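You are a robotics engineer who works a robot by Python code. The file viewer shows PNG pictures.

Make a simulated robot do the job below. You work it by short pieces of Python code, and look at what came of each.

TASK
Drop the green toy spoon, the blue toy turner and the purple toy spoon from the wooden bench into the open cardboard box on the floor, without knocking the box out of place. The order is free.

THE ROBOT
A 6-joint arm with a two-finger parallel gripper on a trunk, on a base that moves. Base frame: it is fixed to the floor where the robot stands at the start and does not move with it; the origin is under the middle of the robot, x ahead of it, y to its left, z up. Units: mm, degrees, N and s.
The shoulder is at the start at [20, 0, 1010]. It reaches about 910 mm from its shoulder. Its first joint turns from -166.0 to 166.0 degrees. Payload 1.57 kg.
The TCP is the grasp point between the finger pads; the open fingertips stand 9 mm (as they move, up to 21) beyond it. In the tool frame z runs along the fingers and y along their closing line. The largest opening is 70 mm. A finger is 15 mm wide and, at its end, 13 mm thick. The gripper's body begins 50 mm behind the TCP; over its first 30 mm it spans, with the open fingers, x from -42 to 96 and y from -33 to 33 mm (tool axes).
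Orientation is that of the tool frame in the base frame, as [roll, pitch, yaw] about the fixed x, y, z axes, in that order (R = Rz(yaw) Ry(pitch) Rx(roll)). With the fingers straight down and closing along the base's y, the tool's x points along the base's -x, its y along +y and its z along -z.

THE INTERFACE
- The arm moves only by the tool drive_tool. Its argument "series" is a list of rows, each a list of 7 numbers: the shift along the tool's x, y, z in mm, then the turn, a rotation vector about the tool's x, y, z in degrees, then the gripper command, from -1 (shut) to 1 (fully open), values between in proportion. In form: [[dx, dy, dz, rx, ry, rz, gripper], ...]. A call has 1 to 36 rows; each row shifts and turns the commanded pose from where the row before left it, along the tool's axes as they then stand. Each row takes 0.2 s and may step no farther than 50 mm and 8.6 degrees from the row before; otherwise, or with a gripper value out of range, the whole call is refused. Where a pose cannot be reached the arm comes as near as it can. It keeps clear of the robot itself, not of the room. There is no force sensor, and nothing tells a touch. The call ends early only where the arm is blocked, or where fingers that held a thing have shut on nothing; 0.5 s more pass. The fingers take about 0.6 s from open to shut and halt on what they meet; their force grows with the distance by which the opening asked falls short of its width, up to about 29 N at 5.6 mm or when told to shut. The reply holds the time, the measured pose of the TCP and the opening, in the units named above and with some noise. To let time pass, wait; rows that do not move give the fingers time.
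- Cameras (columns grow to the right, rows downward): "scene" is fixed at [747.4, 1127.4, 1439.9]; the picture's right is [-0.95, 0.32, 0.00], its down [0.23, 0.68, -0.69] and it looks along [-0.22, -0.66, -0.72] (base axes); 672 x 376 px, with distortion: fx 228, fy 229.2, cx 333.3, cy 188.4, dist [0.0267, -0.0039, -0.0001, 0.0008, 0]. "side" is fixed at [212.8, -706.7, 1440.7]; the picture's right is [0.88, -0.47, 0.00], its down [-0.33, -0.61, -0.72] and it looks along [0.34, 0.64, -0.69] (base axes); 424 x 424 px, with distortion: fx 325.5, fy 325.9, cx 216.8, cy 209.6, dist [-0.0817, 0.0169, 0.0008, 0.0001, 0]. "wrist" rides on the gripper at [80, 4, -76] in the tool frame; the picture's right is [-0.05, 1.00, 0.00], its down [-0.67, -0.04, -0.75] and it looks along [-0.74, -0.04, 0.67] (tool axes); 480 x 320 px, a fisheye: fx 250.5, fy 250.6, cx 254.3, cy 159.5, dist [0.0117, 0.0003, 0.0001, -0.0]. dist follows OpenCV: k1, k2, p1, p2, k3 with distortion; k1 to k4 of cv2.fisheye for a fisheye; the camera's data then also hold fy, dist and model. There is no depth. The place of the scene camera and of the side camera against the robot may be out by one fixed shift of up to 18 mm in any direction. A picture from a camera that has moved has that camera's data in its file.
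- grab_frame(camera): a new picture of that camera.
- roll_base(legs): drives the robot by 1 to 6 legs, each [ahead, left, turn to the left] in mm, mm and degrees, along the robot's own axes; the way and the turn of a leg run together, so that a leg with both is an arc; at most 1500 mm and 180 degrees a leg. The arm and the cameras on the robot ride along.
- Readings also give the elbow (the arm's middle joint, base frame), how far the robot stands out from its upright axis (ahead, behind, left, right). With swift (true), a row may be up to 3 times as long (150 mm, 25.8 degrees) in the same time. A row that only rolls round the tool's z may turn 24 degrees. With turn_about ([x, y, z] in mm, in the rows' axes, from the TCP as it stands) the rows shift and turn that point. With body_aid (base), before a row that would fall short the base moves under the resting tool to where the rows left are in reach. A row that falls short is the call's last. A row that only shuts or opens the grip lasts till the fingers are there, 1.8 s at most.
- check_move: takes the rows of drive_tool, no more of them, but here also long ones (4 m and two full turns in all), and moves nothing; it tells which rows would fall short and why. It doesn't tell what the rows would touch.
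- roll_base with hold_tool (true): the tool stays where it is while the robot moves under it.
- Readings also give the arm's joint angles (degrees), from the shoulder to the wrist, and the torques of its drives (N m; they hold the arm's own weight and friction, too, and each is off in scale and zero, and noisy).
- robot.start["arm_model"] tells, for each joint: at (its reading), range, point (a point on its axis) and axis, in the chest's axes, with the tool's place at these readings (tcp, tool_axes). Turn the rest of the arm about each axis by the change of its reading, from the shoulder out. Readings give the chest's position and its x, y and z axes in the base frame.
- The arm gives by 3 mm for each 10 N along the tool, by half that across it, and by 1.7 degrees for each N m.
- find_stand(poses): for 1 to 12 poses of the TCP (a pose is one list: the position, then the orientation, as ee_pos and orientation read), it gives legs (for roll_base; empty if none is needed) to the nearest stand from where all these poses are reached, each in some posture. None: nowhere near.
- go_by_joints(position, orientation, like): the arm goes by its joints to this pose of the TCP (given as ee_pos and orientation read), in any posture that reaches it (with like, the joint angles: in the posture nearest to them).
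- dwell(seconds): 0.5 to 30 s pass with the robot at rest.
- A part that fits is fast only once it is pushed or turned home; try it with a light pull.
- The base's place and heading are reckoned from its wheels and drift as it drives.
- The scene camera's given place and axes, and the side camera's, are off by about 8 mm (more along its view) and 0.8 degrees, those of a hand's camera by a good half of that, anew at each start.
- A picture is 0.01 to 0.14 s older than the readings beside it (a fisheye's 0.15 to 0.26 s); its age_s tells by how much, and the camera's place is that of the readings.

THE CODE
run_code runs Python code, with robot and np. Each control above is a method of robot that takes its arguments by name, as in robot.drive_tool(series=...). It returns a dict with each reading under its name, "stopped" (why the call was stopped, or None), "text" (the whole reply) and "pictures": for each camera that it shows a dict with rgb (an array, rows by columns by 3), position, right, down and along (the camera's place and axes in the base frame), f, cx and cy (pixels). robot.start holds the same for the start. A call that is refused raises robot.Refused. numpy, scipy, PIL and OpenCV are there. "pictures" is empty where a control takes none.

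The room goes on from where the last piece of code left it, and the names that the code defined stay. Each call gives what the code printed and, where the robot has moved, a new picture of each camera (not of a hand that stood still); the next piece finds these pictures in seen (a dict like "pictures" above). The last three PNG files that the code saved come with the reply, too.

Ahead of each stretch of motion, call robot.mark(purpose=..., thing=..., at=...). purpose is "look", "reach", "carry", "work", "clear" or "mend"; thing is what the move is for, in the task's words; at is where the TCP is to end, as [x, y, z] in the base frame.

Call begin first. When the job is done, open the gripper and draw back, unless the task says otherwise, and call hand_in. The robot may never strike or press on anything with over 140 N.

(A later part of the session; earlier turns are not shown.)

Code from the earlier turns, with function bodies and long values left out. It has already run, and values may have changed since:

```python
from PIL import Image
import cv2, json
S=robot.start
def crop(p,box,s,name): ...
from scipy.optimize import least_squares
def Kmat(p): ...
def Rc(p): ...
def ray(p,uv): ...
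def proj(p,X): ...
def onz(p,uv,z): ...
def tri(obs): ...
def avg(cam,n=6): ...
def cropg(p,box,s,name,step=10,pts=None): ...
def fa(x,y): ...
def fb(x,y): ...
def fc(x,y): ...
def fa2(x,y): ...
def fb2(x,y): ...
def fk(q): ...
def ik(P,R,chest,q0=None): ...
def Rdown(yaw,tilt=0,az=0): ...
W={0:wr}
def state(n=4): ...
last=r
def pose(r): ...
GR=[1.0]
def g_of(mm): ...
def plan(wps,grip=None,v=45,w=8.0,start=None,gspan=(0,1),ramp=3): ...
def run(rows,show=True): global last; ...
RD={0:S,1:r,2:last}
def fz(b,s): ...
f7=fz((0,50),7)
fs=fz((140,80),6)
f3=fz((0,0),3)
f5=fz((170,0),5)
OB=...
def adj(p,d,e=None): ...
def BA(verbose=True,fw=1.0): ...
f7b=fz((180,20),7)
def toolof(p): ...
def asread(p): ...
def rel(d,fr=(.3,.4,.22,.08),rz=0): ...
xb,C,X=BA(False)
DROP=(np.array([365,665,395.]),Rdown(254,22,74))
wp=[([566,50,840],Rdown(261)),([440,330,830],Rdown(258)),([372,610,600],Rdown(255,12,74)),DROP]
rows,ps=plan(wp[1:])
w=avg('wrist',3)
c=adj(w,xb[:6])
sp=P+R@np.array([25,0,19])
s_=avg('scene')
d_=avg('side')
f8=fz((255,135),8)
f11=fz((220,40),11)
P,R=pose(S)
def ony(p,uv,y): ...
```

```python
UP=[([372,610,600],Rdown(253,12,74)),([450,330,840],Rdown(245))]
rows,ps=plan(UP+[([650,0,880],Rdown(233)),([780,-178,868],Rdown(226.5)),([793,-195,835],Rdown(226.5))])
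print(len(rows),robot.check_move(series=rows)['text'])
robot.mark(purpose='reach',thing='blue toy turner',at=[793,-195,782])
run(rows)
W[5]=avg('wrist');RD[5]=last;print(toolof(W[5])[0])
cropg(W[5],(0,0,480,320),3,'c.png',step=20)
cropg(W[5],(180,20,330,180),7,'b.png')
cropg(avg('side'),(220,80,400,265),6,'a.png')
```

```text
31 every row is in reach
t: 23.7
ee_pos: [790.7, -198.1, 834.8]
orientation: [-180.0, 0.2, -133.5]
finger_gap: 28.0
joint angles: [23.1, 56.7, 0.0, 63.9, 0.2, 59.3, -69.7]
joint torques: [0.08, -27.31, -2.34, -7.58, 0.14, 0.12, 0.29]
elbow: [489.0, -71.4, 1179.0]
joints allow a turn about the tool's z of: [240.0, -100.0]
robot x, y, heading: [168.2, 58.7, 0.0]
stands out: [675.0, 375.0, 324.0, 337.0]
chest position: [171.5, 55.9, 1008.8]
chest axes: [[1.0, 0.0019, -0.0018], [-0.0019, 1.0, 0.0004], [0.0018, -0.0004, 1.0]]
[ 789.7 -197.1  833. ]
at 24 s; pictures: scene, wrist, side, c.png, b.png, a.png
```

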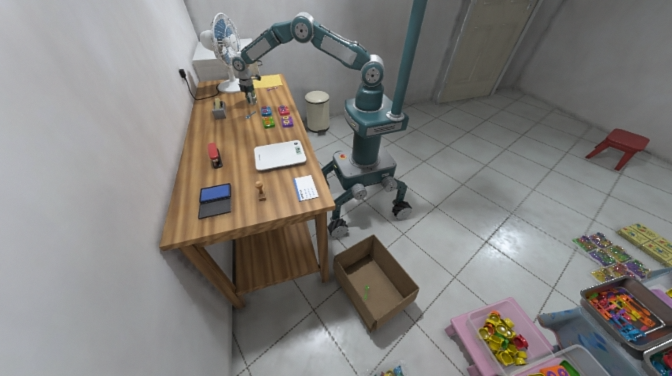

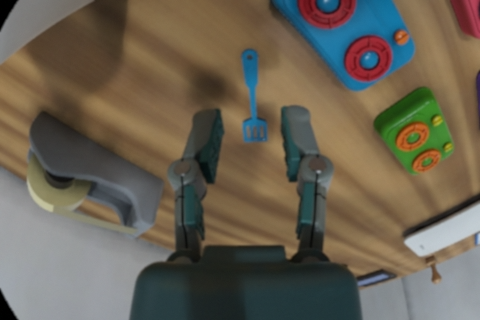

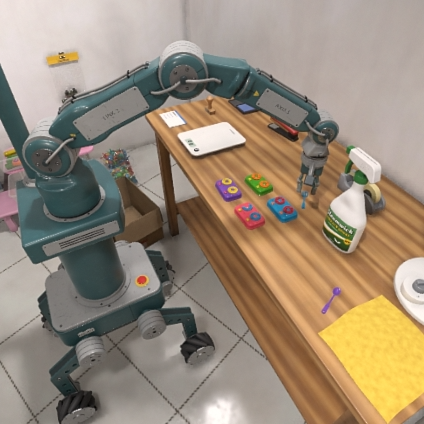

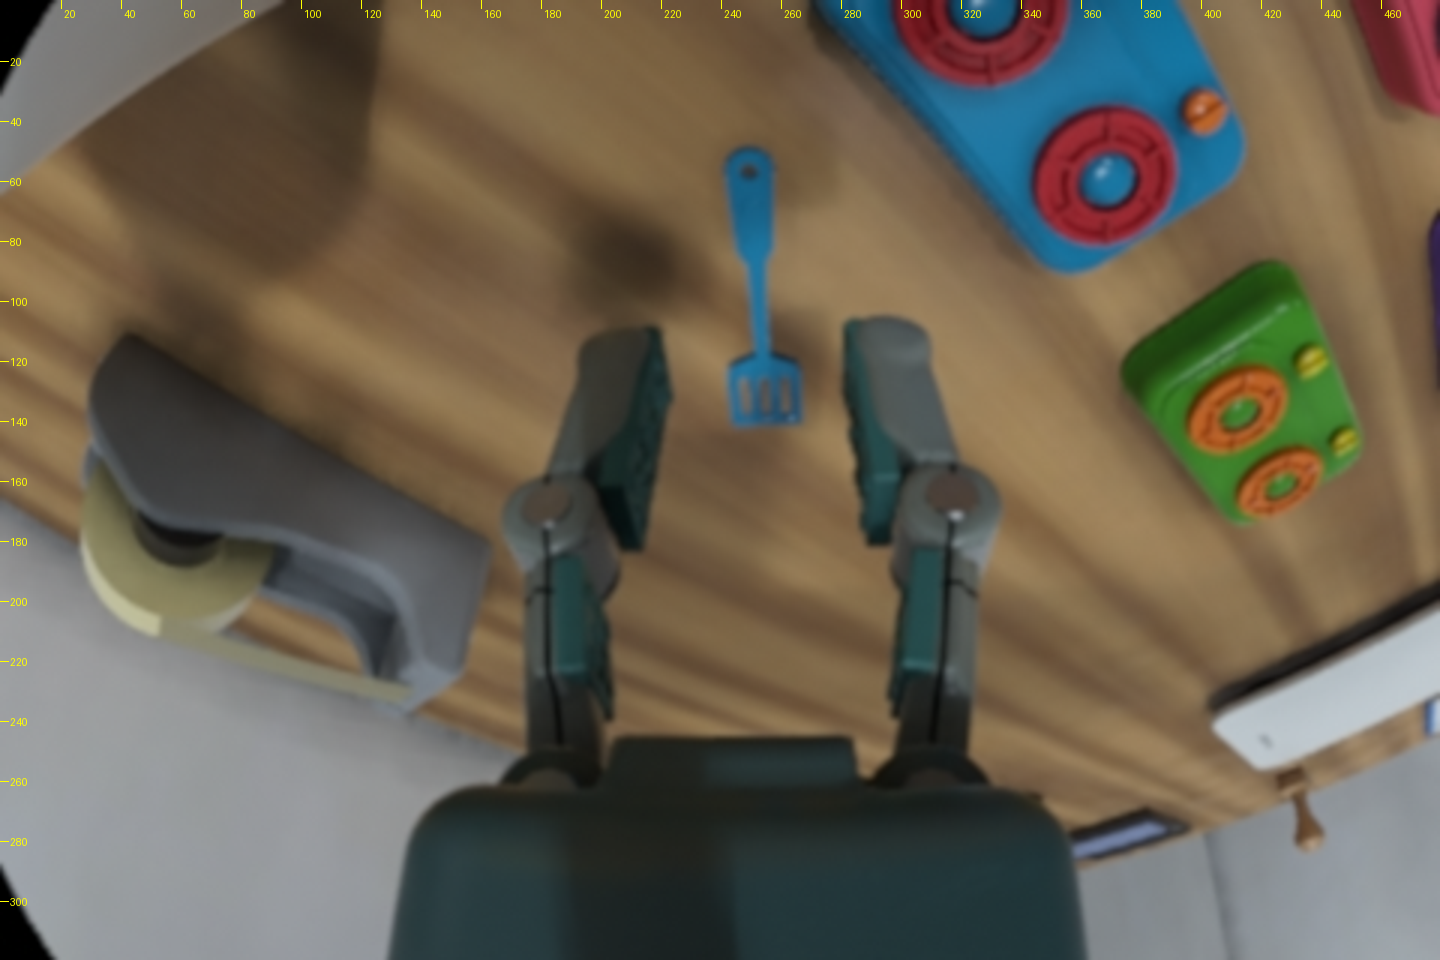

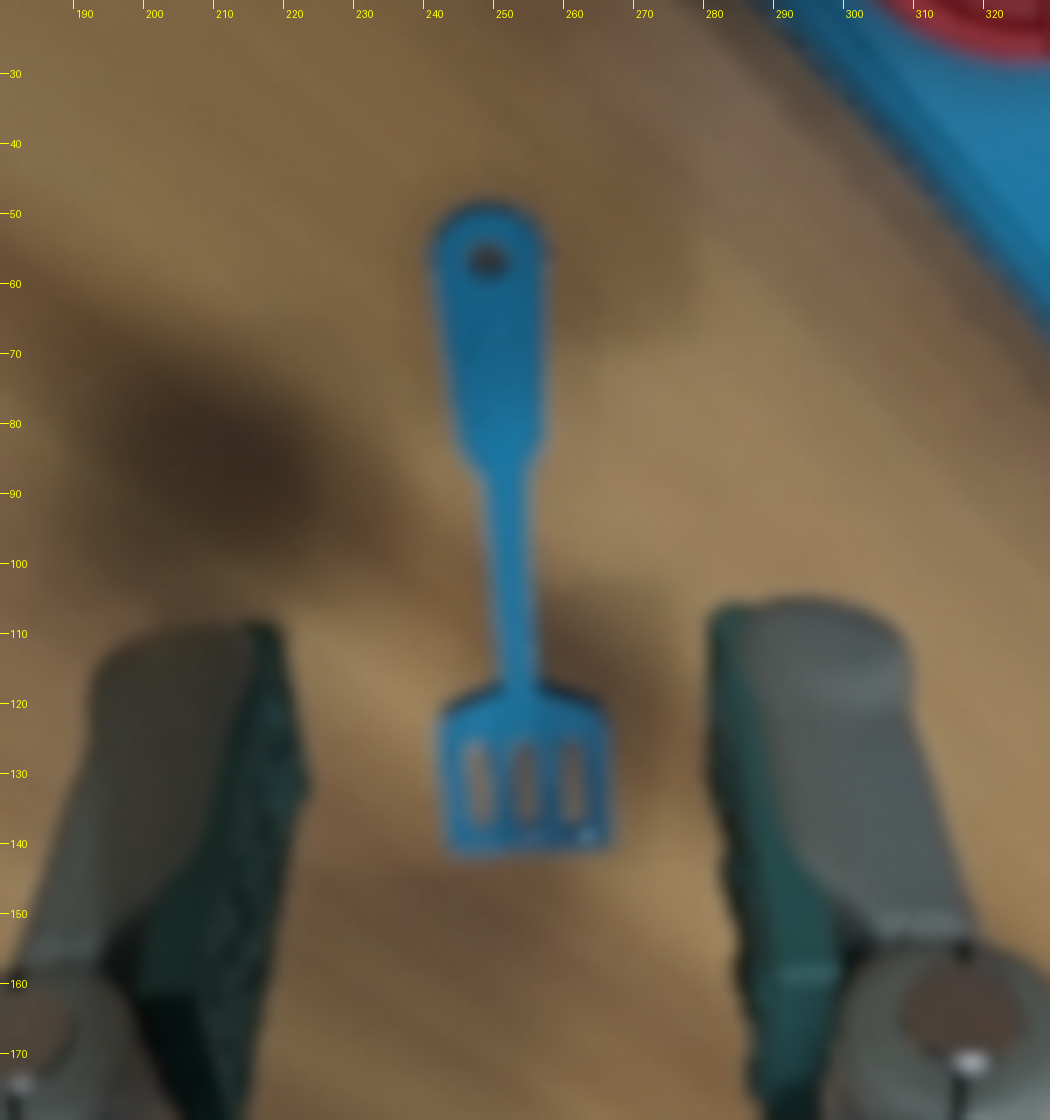

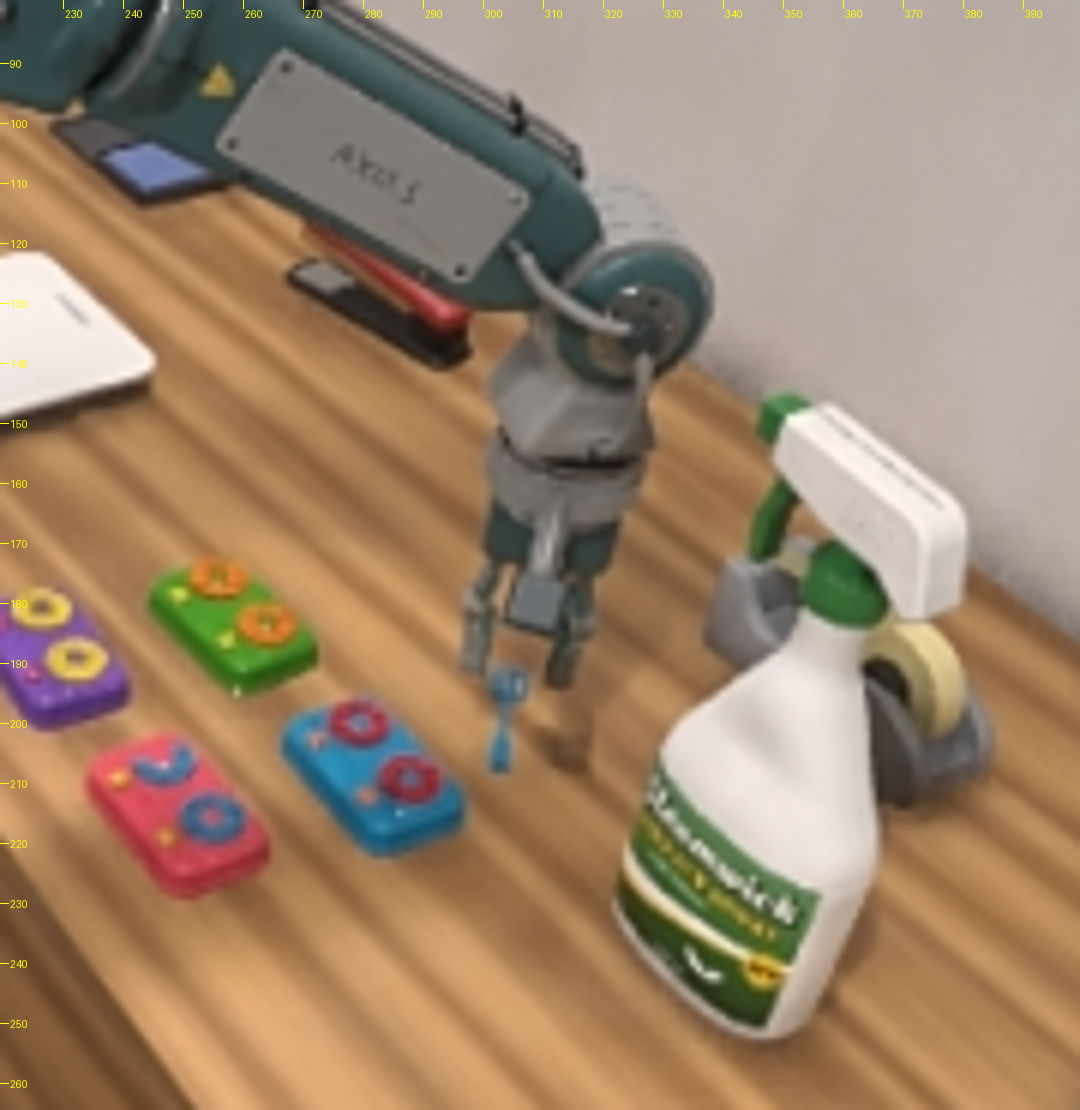

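```python
OB['bhandle'][5]=f7b(488,200);OB['bhead'][5]=f7b(526,770)
OB['gknob'][5]=fc(1345,440);OB['gring'][5]=fc(1280,482);OB['logo'][5]=fc(1266,741)
OB['gknob2']={1:f7(589,709),5:fc(1312,360),'sd':fs(706,639)}
OB['gring2']={1:f7(637,777),5:fc(1239,410),'sd':fs(746,623)}
OB['bring']={1:f7(414,777),5:fc(1106,176),'sd':f8(198,523)}
OB['bknob']={1:f7(374,713),5:fc(1204,112),'sd':f8(142,546)}
xb,C,X=BA(False)
def intool(k,Xp):
    P,R=toolof(W[k]);i=sorted(W).index(k);return R.T@(Xp-P-xb[22+6*i:25+6*i])
print(xb[22:58].reshape(-1,6))
for n in ('hole','gend','bhandle','bhead','bring','gring2','gring','ring'): print(n,X[n],intool(5,X[n]))
for z in (761,763):
  for n,uv in dict(end=f7b(488,200),hole=f7b(488,261),sh=f7b(500,440),neck=f7b(520,685),tip=f7b(530,853),l=f7b(430,260),r=f7b(549,255)).items(): print(z,n,intool(5,onz(C[5],uv,z)))
```

```text
wrist [1.66, 0.78, 2.22, -0.45, -0.07, -0.35] sd [15.6  8.6 14.6  0.3 -0.3  0.2] sc [-1.6  5.2  8.8 -0.3  0.1 -0.6] tips [ 8.8 20.7  0.8] table 763.9 +- 1.7
[[ 0.6  1.1 -0.  -0.   0.  -0.1]
 [ 0.2  0.5 -0.3  0.   0.   0.1]
 [ 0.3  0.2 -1.7  0.   0.1 -0. ]
 [-0.2 -0.7  2.4  0.1  0.  -0.1]
 [-0.4 -0.1  0.3 -0.1 -0.2  0.3]
 [ 0.1 -0.   0.1 -0.   0.  -0.1]]
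hole [570.8  57.2 762.6] [-33.6 333.9  70.9]
gend [571.9  63.1 761.9] [-38.7 337.2  71.6]
bhandle [ 780.9 -208.1  758.6] [14.3 -1.1 74.5]
bhead [ 828.  -158.5  759.8] [-54.1  -1.1  73.5]
bring [ 727.8 -161.3  777.1] [16.8 69.6 56. ]
gring2 [730.3 -75.2 777.7] [-47.4 127.1  55.7]
gring [729.3 -31.8 778.1] [-78.2 157.7  55.3]
ring [632.2  -9.7 777.5] [-27.3 243.3  55.9]
761 end [15.3 -1.  72.1]
761 hole [ 9.2 -1.3 72.1]
761 sh [-10.1  -1.4  72.1]
761 neck [-40.9  -1.1  72.2]
761 tip [-66.3  -1.3  72.3]
761 l [ 9.6 -6.5 72.1]
761 r [ 9.5  4.2 72.1]
763 end [16.2 -0.9 70.1]
763 hole [10.2 -1.2 70.1]
763 sh [-8.9 -1.3 70.1]
763 neck [-39.2  -1.   70.2]
763 tip [-64.3  -1.2  70.3]
763 l [10.6 -6.4 70.1]
763 r [10.5  4.2 70.1]
at 24 s; pictures: none, as the robot has not moved
```

```python
run(rel([-3.5,-1.2,52],fr=(.2,.35,.27,.13,.05)))
W[6]=avg('wrist');RD[6]=last;print(toolof(W[6])[0])
cropg(W[6],(0,0,480,320),3,'c.png',step=20)
cropg(W[6],(180,50,330,210),7,'b.png')
```

```text
t: 25.1
ee_pos: [795.0, -195.9, 782.8]
orientation: [179.9, 0.2, -133.5]
finger_gap: 28.0
joint angles: [22.9, 62.0, 0.0, 62.5, 0.2, 55.4, -69.4]
joint torques: [0.6, -27.39, -2.57, -7.75, 0.19, 0.21, 0.22]
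elbow: [500.7, -75.8, 1144.9]
joints allow a turn about the tool's z of: [240.0, -100.0]
robot x, y, heading: [168.2, 58.7, 0.0]
stands out: [680.0, 375.0, 324.0, 336.0]
chest position: [171.5, 55.9, 1008.8]
chest axes: [[1.0, 0.0019, -0.0018], [-0.0019, 1.0, 0.0004], [0.0018, -0.0004, 1.0]]
[ 794.3 -195.2  781. ]
at 25 s; pictures: scene, wrist, side, c.png, b.png
```

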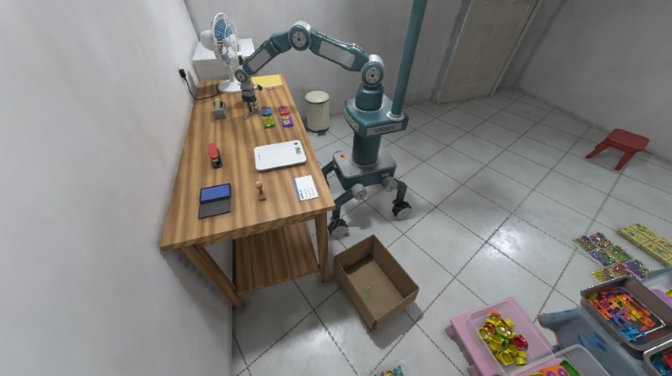

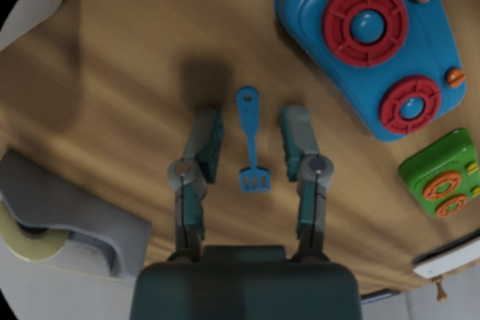

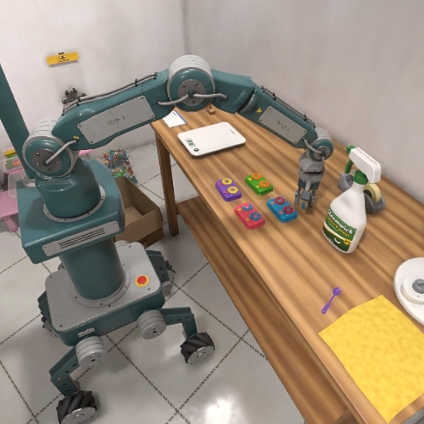

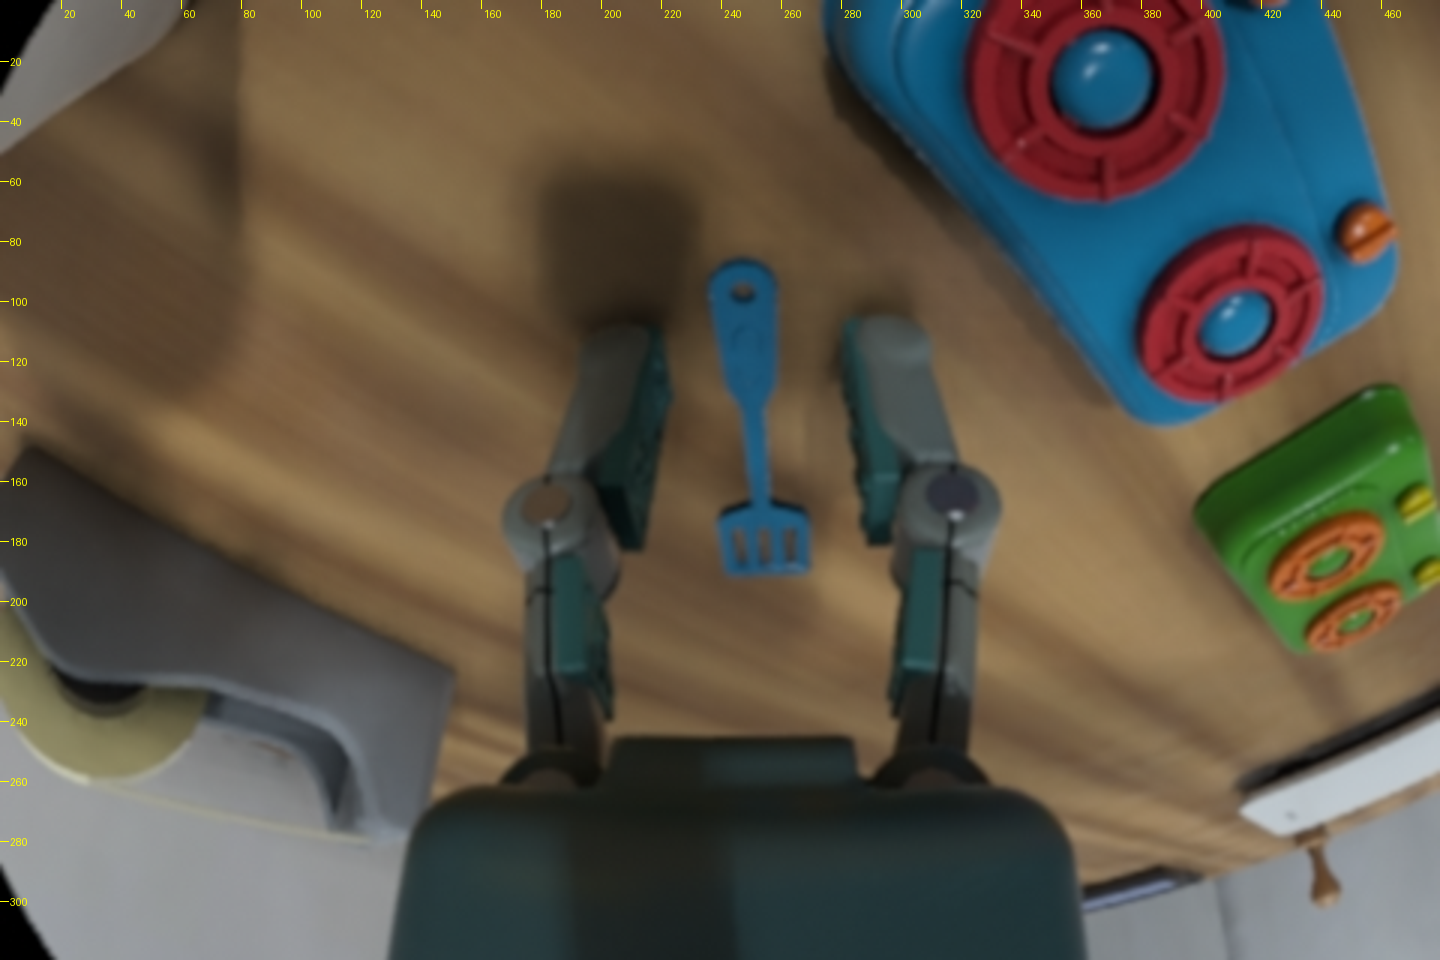

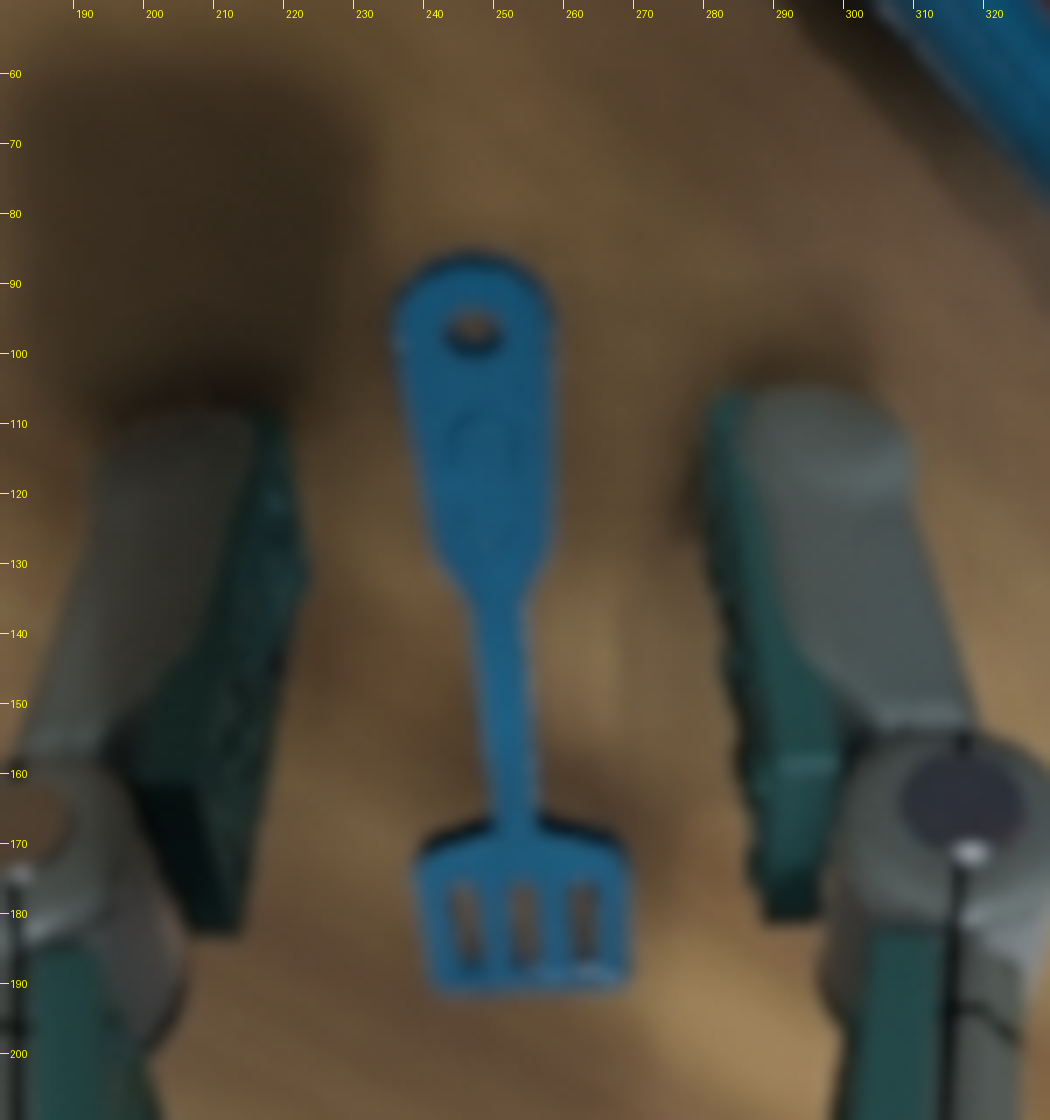

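```python
f7c=fz((180,50),7)
OB['bhandle'][6]=f7c(473,252);OB['bhead'][6]=f7c(524,908)
OB['bhole']={5:f7b(488,261),6:f7c(473,334)}
OB['btip']={5:f7b(530,854),6:f7c(530,994)}
OB['gknob'][6]=fc(1431,574);OB['gring'][6]=fc(1354,617);OB['logo'][6]=fc(1291,815)
OB['gknob2'][6]=fc(1416,503);OB['gring2'][6]=fc(1327,557);OB['bring'][6]=fc(1232,317);OB['bknob'][6]=fc(1365,232)
xb,C,X=BA(False)
print(xb[22:64].reshape(-1,6))
for n in ('bhandle','bhole','bhead','btip'): print(n,X[n],intool(6,X[n]))
print('green ref',intool(4,X['hole']),intool(4,X['gend']))
```

```text
wrist [1.66, 0.8, 1.9, -0.45, -0.06, -0.39] sd [16.   8.8 12.8  0.3 -0.3  0.2] sc [-0.6  5.3  7.8 -0.3  0.1 -0.6] tips [ 8.8 20.7  0.9] table 763.9 +- 1.7
[[ 0.6  1.1 -0.  -0.   0.  -0.1]
 [ 0.2  0.5 -0.3  0.  -0.   0.1]
 [ 0.3  0.2 -1.6  0.   0.1 -0. ]
 [-0.2 -0.7  2.4  0.1  0.  -0.1]
 [-0.4 -0.1  0.2 -0.1 -0.2  0.3]
 [ 0.6 -0.4  0.1 -0.  -0.  -0.1]
 [-0.5  0.4 -0.   0.   0.   0. ]]
bhandle [ 781.5 -208.6  758.7] [18.4 -0.6 22.2]
bhole [ 785.3 -205.   760.6] [13.2 -0.9 20.3]
bhead [ 828.8 -158.9  759.7] [-50.1  -0.6  21.3]
btip [ 837.5 -149.9  760.8] [-62.7  -0.7  20.3]
green ref [-12.6  -0.4  17.8] [-18.6  -0.5  18.5]
at 25 s; pictures: none, as the robot has not moved
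```

```python
run([[0.5,-.7,2.2,0,0,0,GR[0]],[0,0,0,0,0,0,-1]])
w=avg('wrist',3);cropg(w,(180,50,330,210),7,'b.png');print(toolof(w)[0])
```

```text
t: 26.0
ee_pos: [794.9, -197.3, 780.8]
orientation: [179.9, 0.2, -133.5]
finger_gap: 10.9
joint angles: [23.0, 62.1, 0.0, 62.4, 0.2, 55.4, -69.5]
joint torques: [0.07, -25.64, -2.15, -7.3, 0.21, 0.33, 0.3]
elbow: [501.8, -76.3, 1144.8]
joints allow a turn about the tool's z of: [240.0, -100.0]
robot x, y, heading: [168.2, 58.7, 0.0]
stands out: [680.0, 375.0, 324.0, 337.0]
chest position: [171.4, 55.9, 1008.8]
chest axes: [[1.0, 0.0019, -0.0017], [-0.0019, 1.0, 0.0004], [0.0017, -0.0004, 1.0]]
[ 793.6 -196.7  780.7]
at 26 s; pictures: scene, wrist, side, b.png
```

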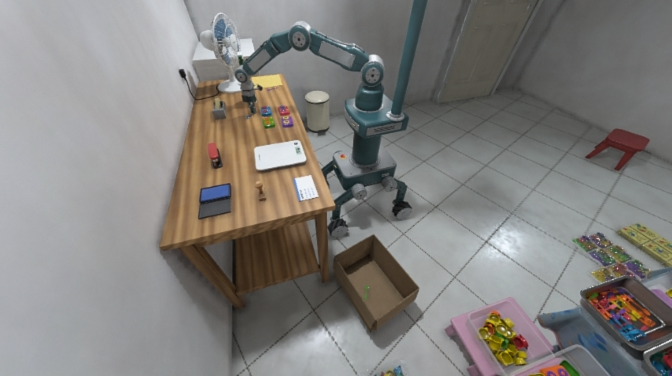

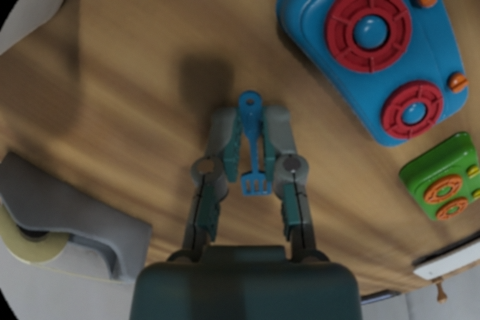

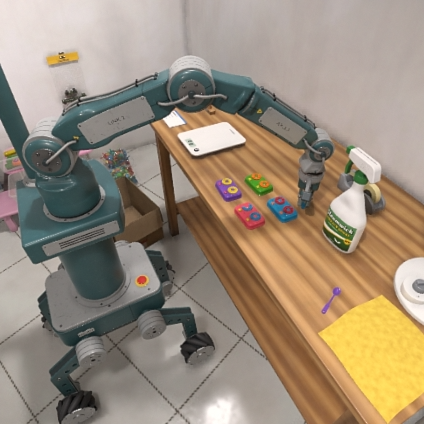

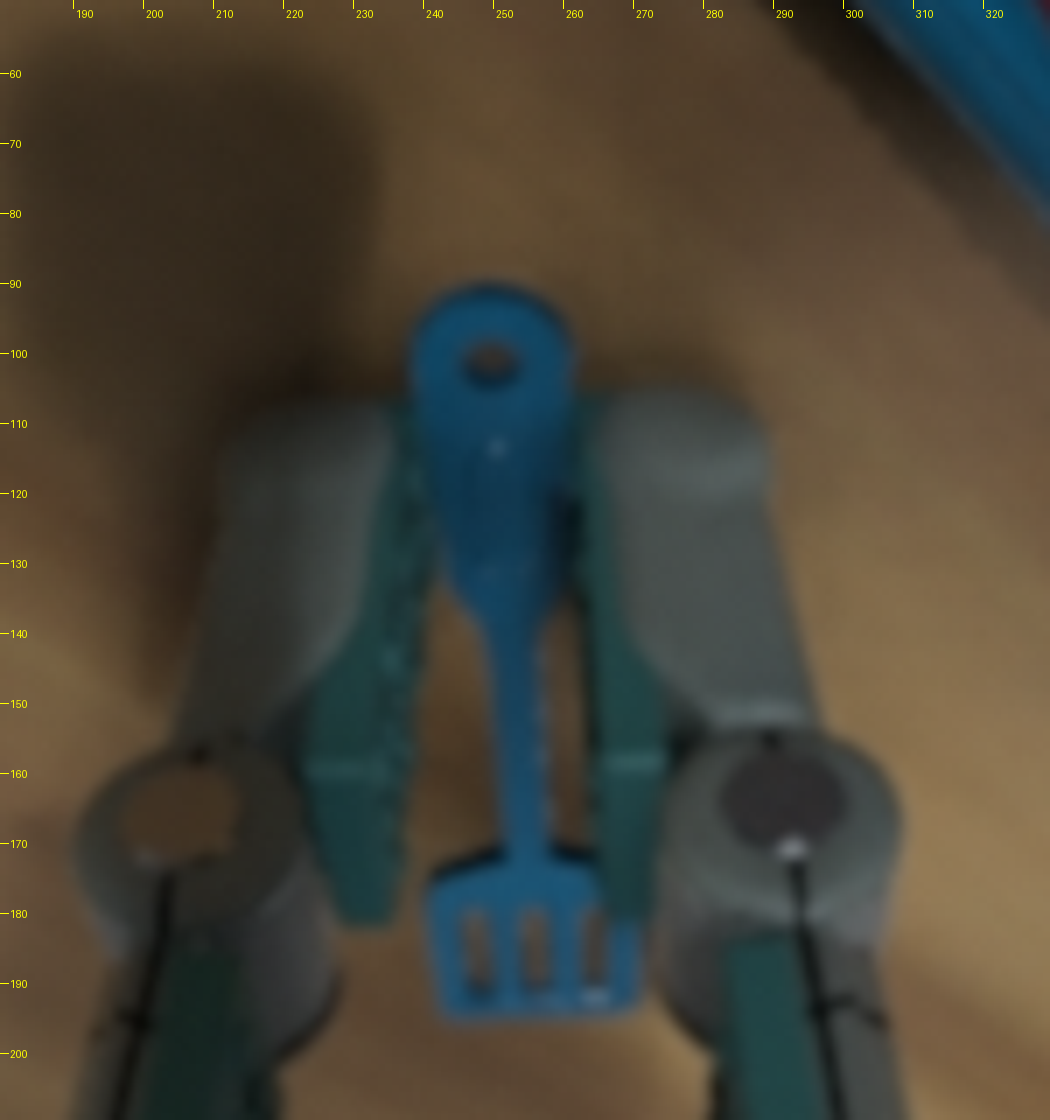

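```python
rows,ps=plan([([792,-192,835],Rdown(226.5)),([750,-130,868],Rdown(228)),([650,0,870],Rdown(233)),UP[1],UP[0],DROP])
print(len(rows),robot.check_move(series=rows)['text'])
robot.mark(purpose='carry',thing='blue toy turner',at=DROP[0].tolist())
run(rows)
```

```text
32 every row is in reach
STOPPED stopped in row 7: the held thing left the tool; the commanded pose is now the measured one
t: 27.8
ee_pos: [686.2, -44.6, 869.7]
orientation: [-179.8, -0.4, -128.8]
finger_gap: 0.0
joint angles: [11.6, 33.0, 0.0, 102.8, -0.5, 44.2, -62.4]
joint torques: [0.87, -20.02, -2.28, -6.97, 0.22, 0.21, 0.17]
elbow: [413.9, 14.3, 1291.2]
joints allow a turn about the tool's z of: [230.0, -110.0]
robot x, y, heading: [168.1, 58.8, 0.0]
stands out: [570.0, 375.0, 324.0, 325.0]
chest position: [170.8, 58.2, 1009.6]
chest axes: [[1.0, 0.0017, -0.0014], [-0.0017, 1.0, -0.0005], [0.0014, 0.0005, 1.0]]
stopped in row 7: the held thing left the tool; the commanded pose is now the measured one
at 28 s; pictures: scene, wrist, side
```

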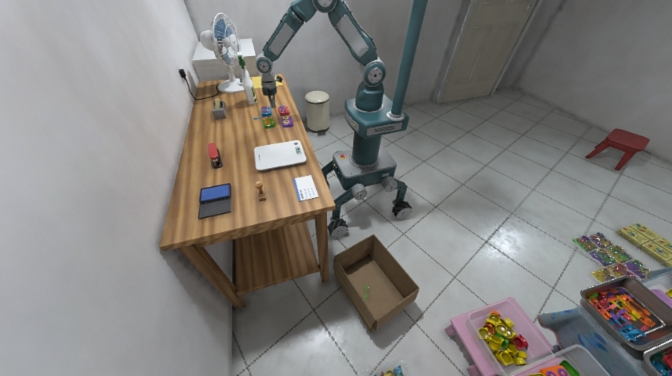

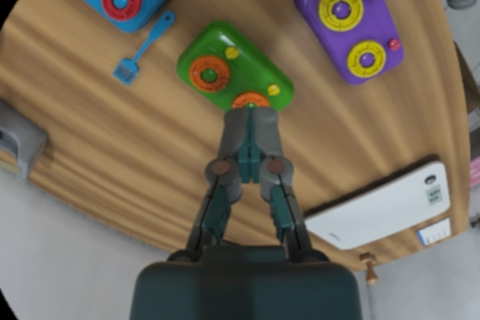

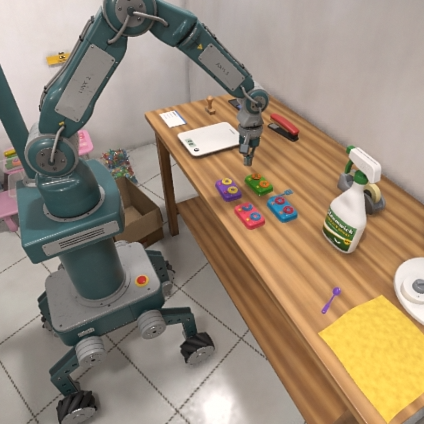

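```python
W[7]=avg('wrist');RD[7]=last;print(toolof(W[7])[0])
cropg(W[7],(0,0,480,320),3,'c.png',step=20)
cropg(W[7],(70,0,250,125),8,'b.png')
d7=avg('side');cropg(d7,(230,160,320,235),12,'a.png')
```

```text
[683.5 -43.7 868.5]
at 28 s; pictures: c.png, b.png, a.png
```

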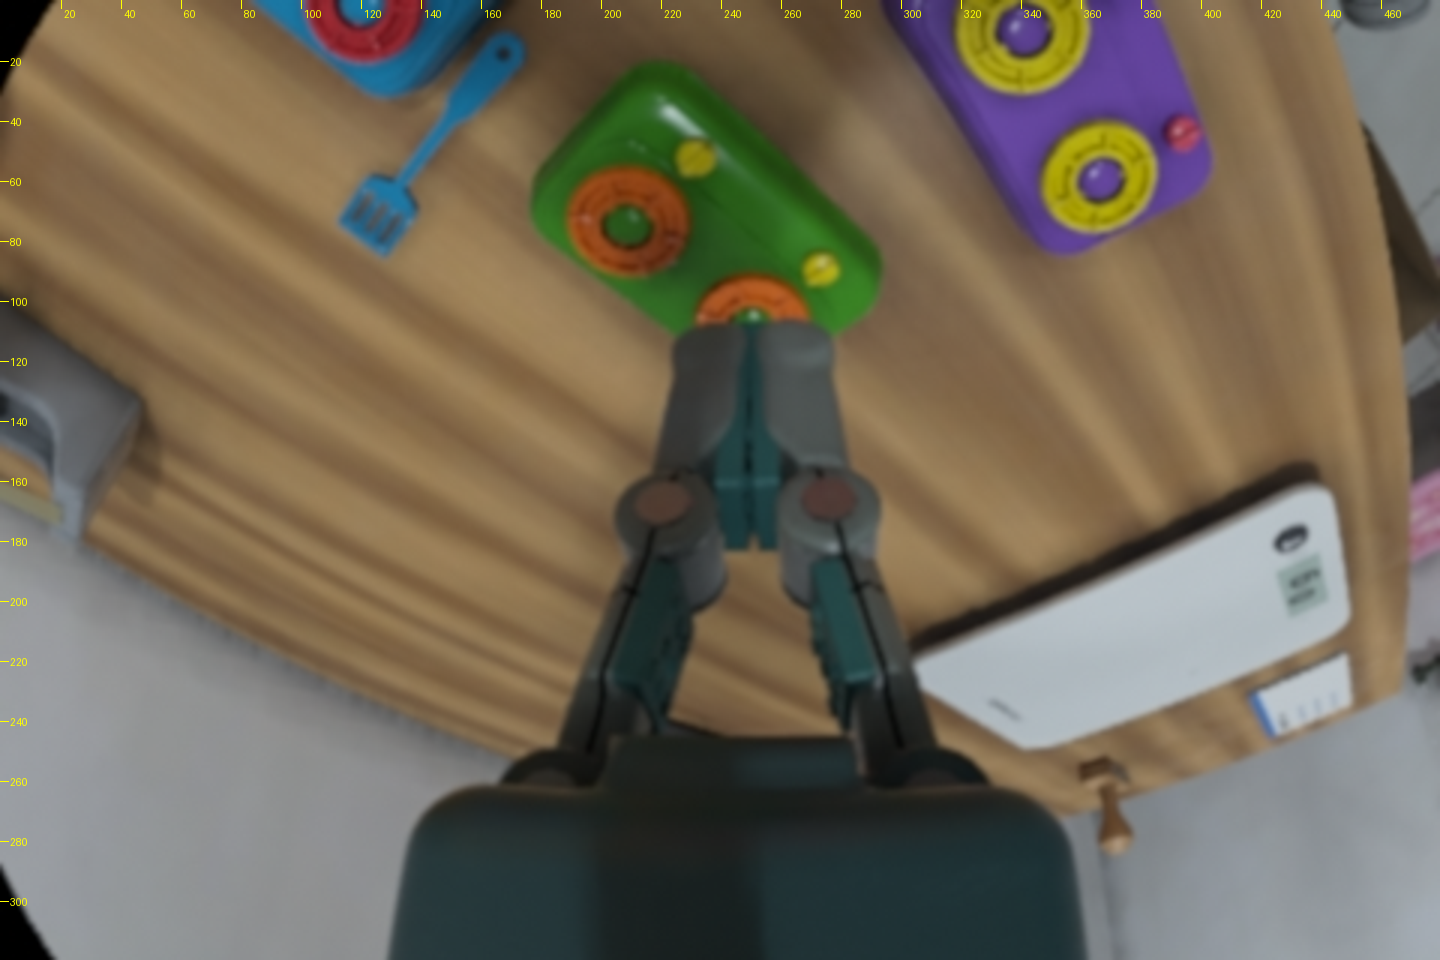

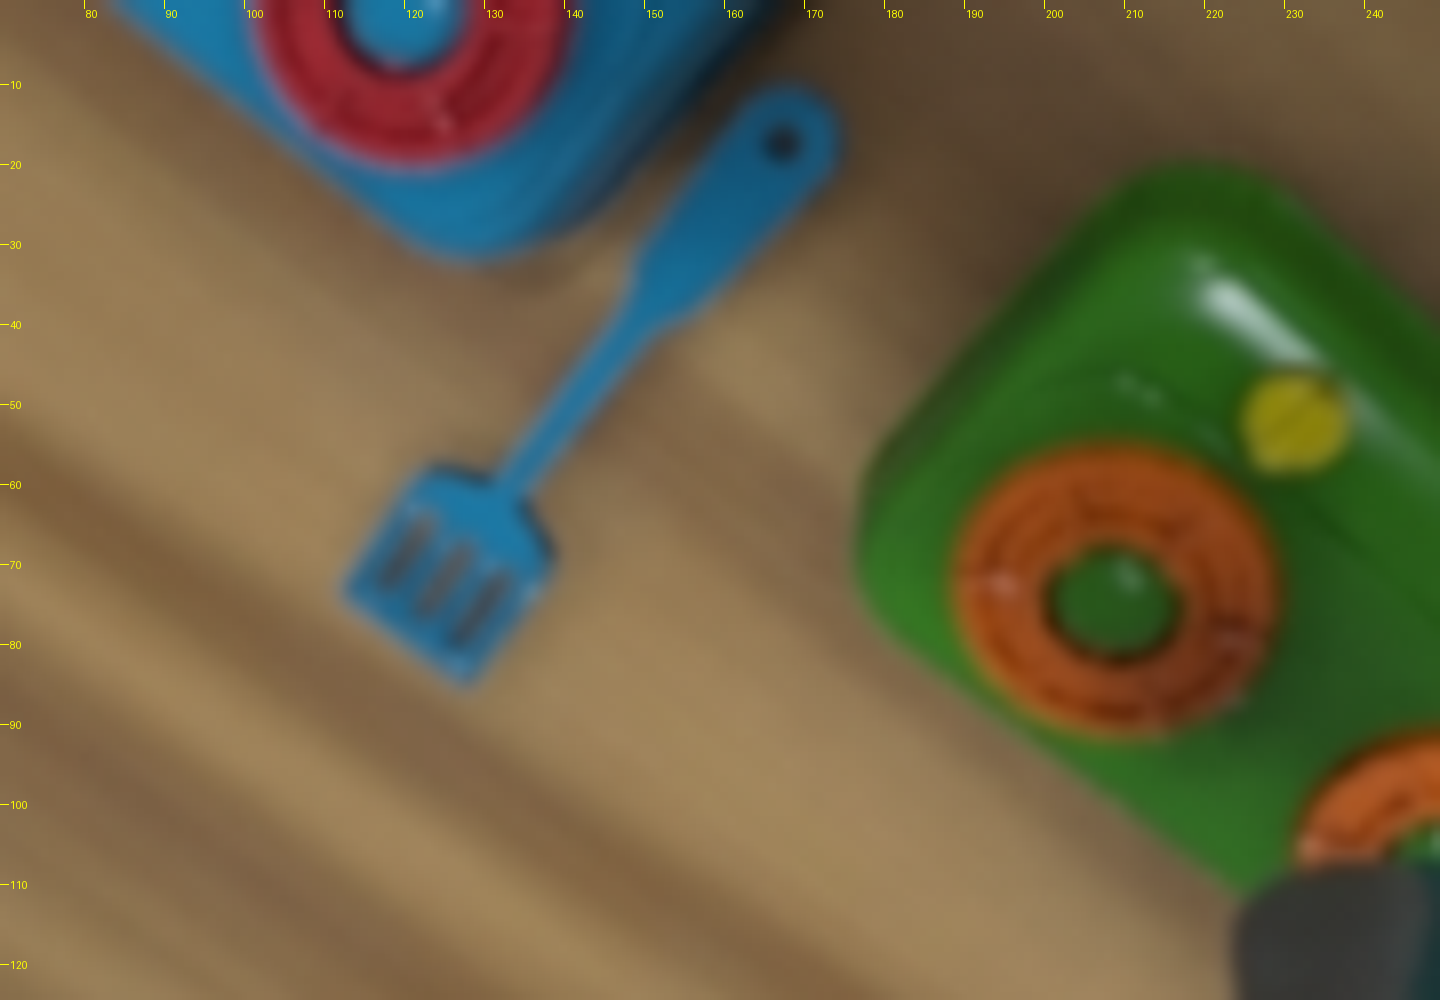

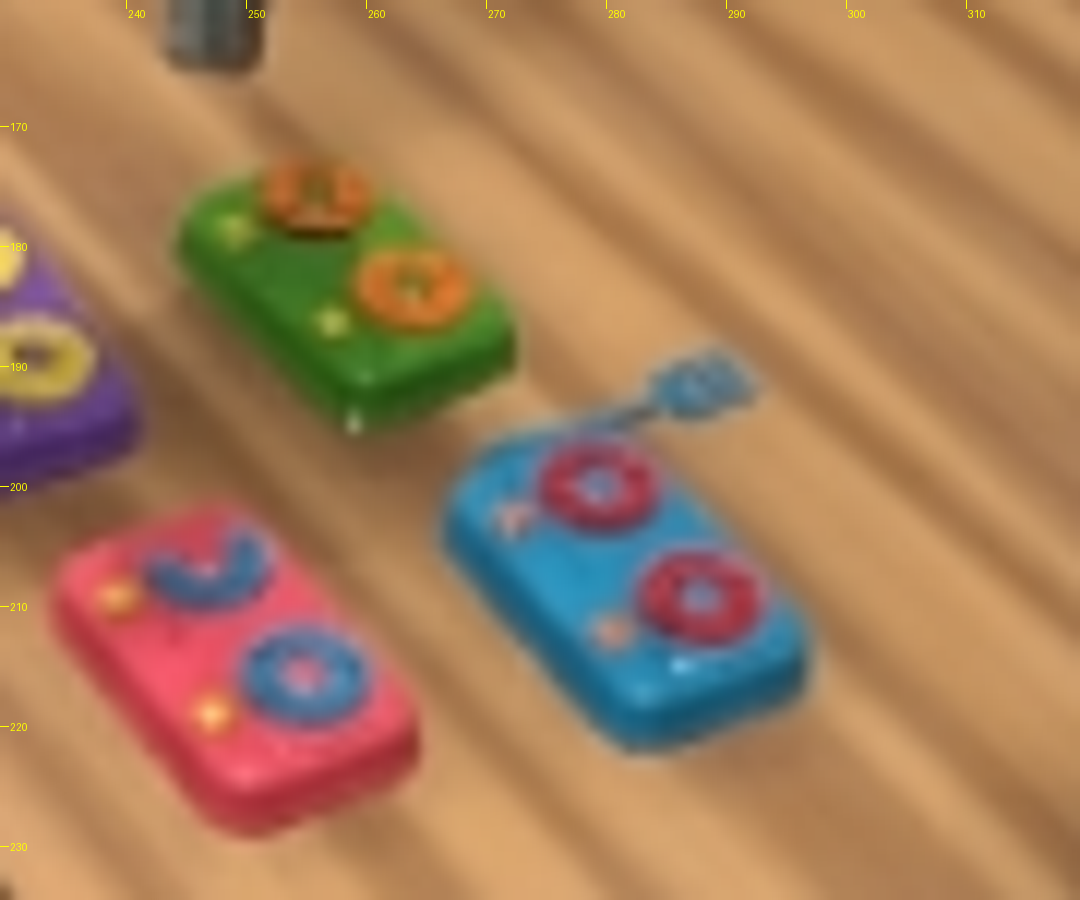

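```python
f8b=fz((70,0),8)
OB['gknob'][7]=fc(821,269);OB['gknob2'][7]=f8b(1296,421);OB['gring2'][7]=f8b(1116,595);OB['logo'][7]=fc(1004,710)
OB['knob'][7]=fc(1183,134);OB['ring'][7]=fc(1100,178);OB['btn'][7]=fc(1291,539)
OB['bneck']={5:f7b(520,692),6:f7c(517,835)}
OB['bshl']={5:f7b(440,718),6:f7c(416,866)};OB['bshr']={5:f7b(606,710),6:f7c(627,856)}
OB['bsh']={5:f7b(505,478),6:f7c(497,600)}
xb,C,X=BA(False)
for n in ('bhandle','bhole','bsh','bneck','bshl','bshr','bhead','btip','hole','gneck'): print(n,X[n])
T7={n:onz(C[7],f8b(*uv),z) for n,(uv,z) in dict(hole=((782,145),760.7),sh=((643,318),761),neck=((505,492),762),tip=((405,641),761),bl=((425,470),761),br=((550,560),761),st1=((470,264),773),st2=((560,235),765),st3=((640,160),760),st4=((380,220),774),g1=((857,560),773),g2=((930,380),762)).items()}
for n in T7: print(n,T7[n])
d=T7['tip']-T7['hole'];print(np.degrees(np.arctan2(d[1],d[0])),np.linalg.norm(d),np.linalg.norm(X['btip']-X['bhole']))
```

```text
wrist [1.57, 0.82, 2.76, -0.41, -0.04, -0.43] sd [15.8  7.5 13.7  0.2 -0.3  0.2] sc [ 0.2  5.   9.3 -0.3  0.  -0.7] tips [ 8.8 20.6  0.7] table 763.3 +- 1.7
bhandle [ 781.6 -207.9  758. ]
bhole [ 785.4 -204.3  759.9]
bsh [ 801.4 -187.1  760.5]
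bneck [ 820.1 -167.4  760.8]
bshl [ 827.7 -172.   762.4]
bshr [ 814.8 -159.4  761.7]
bhead [ 828.8 -158.1  759.1]
btip [ 837.6 -149.   760.1]
hole [570.7  57.4 762.5]
gneck [563.2   7.  763.5]
hole [ 724.6 -126.5  760.7]
sh [ 748.1 -126.4  761. ]
neck [ 774.2 -127.1  762. ]
tip [ 799.6 -127.   761. ]
bl [ 778.8 -136.   761. ]
br [ 778.5 -118.7  761. ]
st1 [ 747.9 -142.6  773. ]
st2 [ 744.2 -138.   765. ]
st3 [ 735.3 -136.6  760. ]
st4 [ 749.4 -152.4  774. ]
g1 [747.7 -94.5 773. ]
g2 [ 733.2 -100.1  762. ]
-0.41847264901606035 75.06765155733952 75.98403424923313
at 28 s; pictures: none, as the robot has not moved
```

```python
def relmotion(pa,ca,pb,zfun,mask):
    ga=cv2.cvtColor(pa['rgb'],cv2.COLOR_RGB2GRAY);gb=cv2.cvtColor(pb['rgb'],cv2.COLOR_RGB2GRAY)
    gb=np.clip(gb*(ga[mask>0].mean()/gb[mask>0].mean()),0,255).astype(np.uint8)
    p0=cv2.goodFeaturesToTrack(ga,200,.01,5,mask=mask)
    p1,st,er=cv2.calcOpticalFlowPyrLK(ga,gb,p0,None,winSize=(17,17),maxLevel=2)
    p0=p0[st[:,0]>0,0];p1=p1[st[:,0]>0,0]
    Xs=np.array([onz(ca,u,zfun(u)) for u in p0])
    s=least_squares(lambda e:(proj(adj(ca,np.zeros(6),e),Xs)-p1).ravel(),np.zeros(6),loss='soft_l1',f_scale=.2)
    return np.round(s.x,2).tolist(),len(p0),np.median(abs(s.fun))
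m=np.zeros((320,480),np.uint8);m[8:275,345:470]=255;m[8:80,275:470]=255;m[8:250,10:155]=255
print(relmotion(W[6],C[6],w,lambda u:775 if u[0]>270 or u[1]>140 else 760,m))
print(toolof(w)[0]-toolof(W[6])[0])
im=np.hstack([cv2.resize((np.clip((p['rgb'][85:200,205:295]/255.)*1.8,0,1)**.8*255).astype(np.uint8),None,fx=8,fy=8,interpolation=cv2.INTER_CUBIC) for p in (W[6],w)])
Image.fromarray(im).save('a.png')
```

```text
([-0.38, -1.17, -2.19, -0.02, 0.06, -0.03], 189, np.float64(0.13176924975128657))
[-0.7 -1.4 -0.3]
at 28 s; pictures: a.png
```

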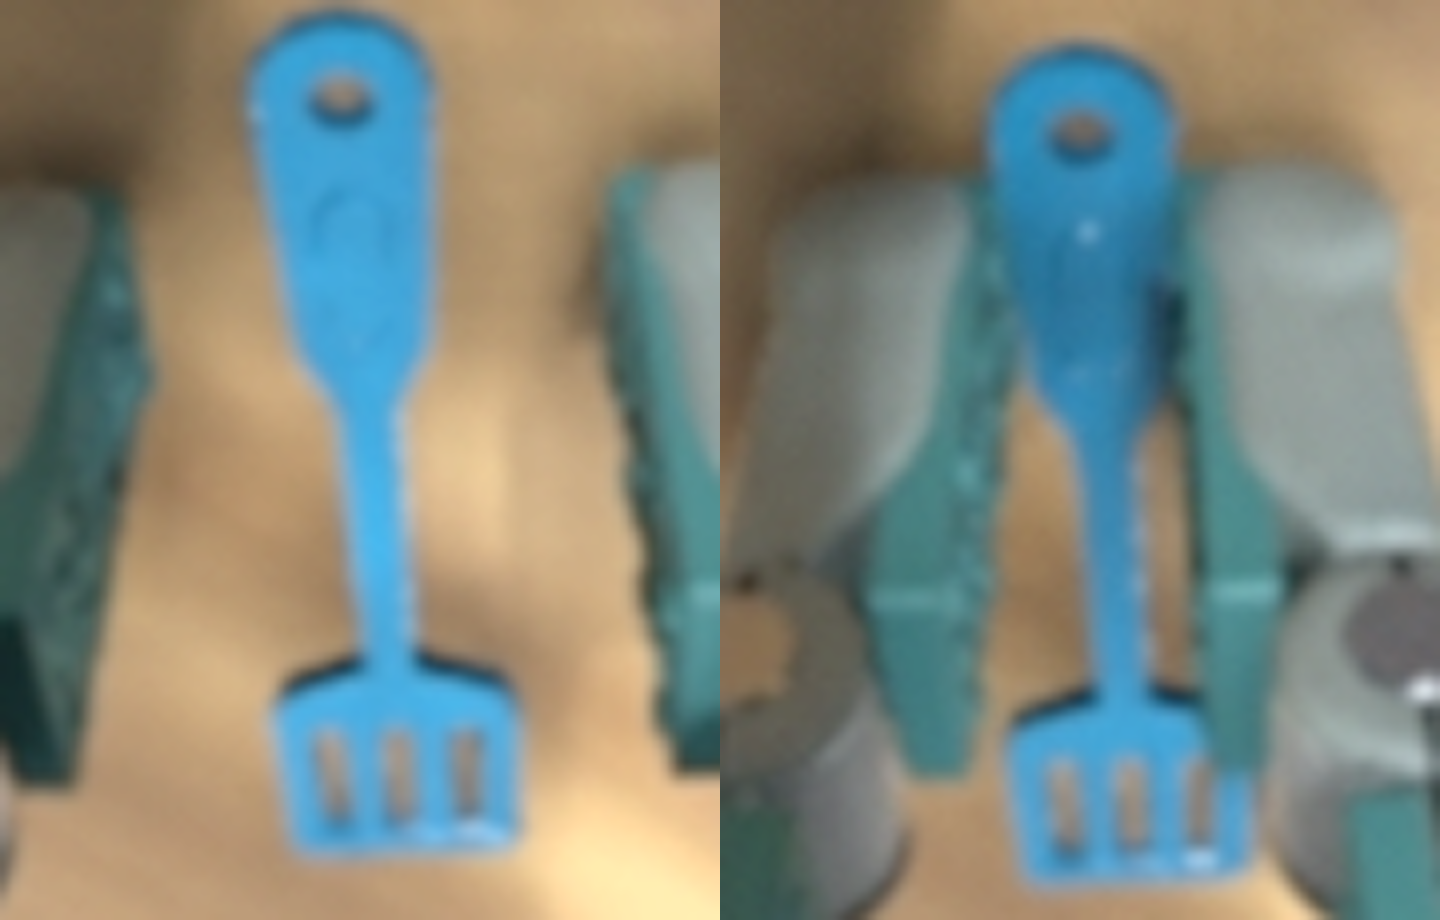

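```python
robot.mark(purpose='mend',thing='blue toy turner',at=[762,-127,779])
rows,ps=plan([([758,-121,838],Rdown(183)),([763,-127.5,808],Rdown(179.6))],grip=g_of(20),gspan=(0,.6),v=35,ramp=2)
print(len(rows),robot.check_move(series=rows)['text'])
run(rows)
W[8]=avg('wrist');RD[8]=last;print(toolof(W[8])[0])
cropg(W[8],(0,0,480,320),3,'c.png',step=20)
cropg(W[8],(180,20,330,180),7,'b.png')
```

```text
9 every row is in reach
t: 30.0
ee_pos: [762.5, -129.2, 807.4]
orientation: [179.9, 0.1, 179.4]
finger_gap: 18.8
joint angles: [18.1, 51.3, 0.0, 79.7, 0.2, 49.0, -17.7]
joint torques: [-0.03, -25.52, -1.93, -6.62, 0.14, 0.22, 0.21]
elbow: [479.6, -38.1, 1208.0]
joints allow a turn about the tool's z of: [190.0, -150.0]
robot x, y, heading: [168.2, 58.7, 0.0]
stands out: [649.0, 375.0, 324.0, 325.0]
chest position: [171.7, 55.6, 1010.0]
chest axes: [[1.0, 0.0019, -0.0017], [-0.0019, 1.0, 0.0001], [0.0017, -0.0001, 1.0]]
[ 762.  -129.2  807.3]
at 30 s; pictures: scene, wrist, side, c.png, b.png
```

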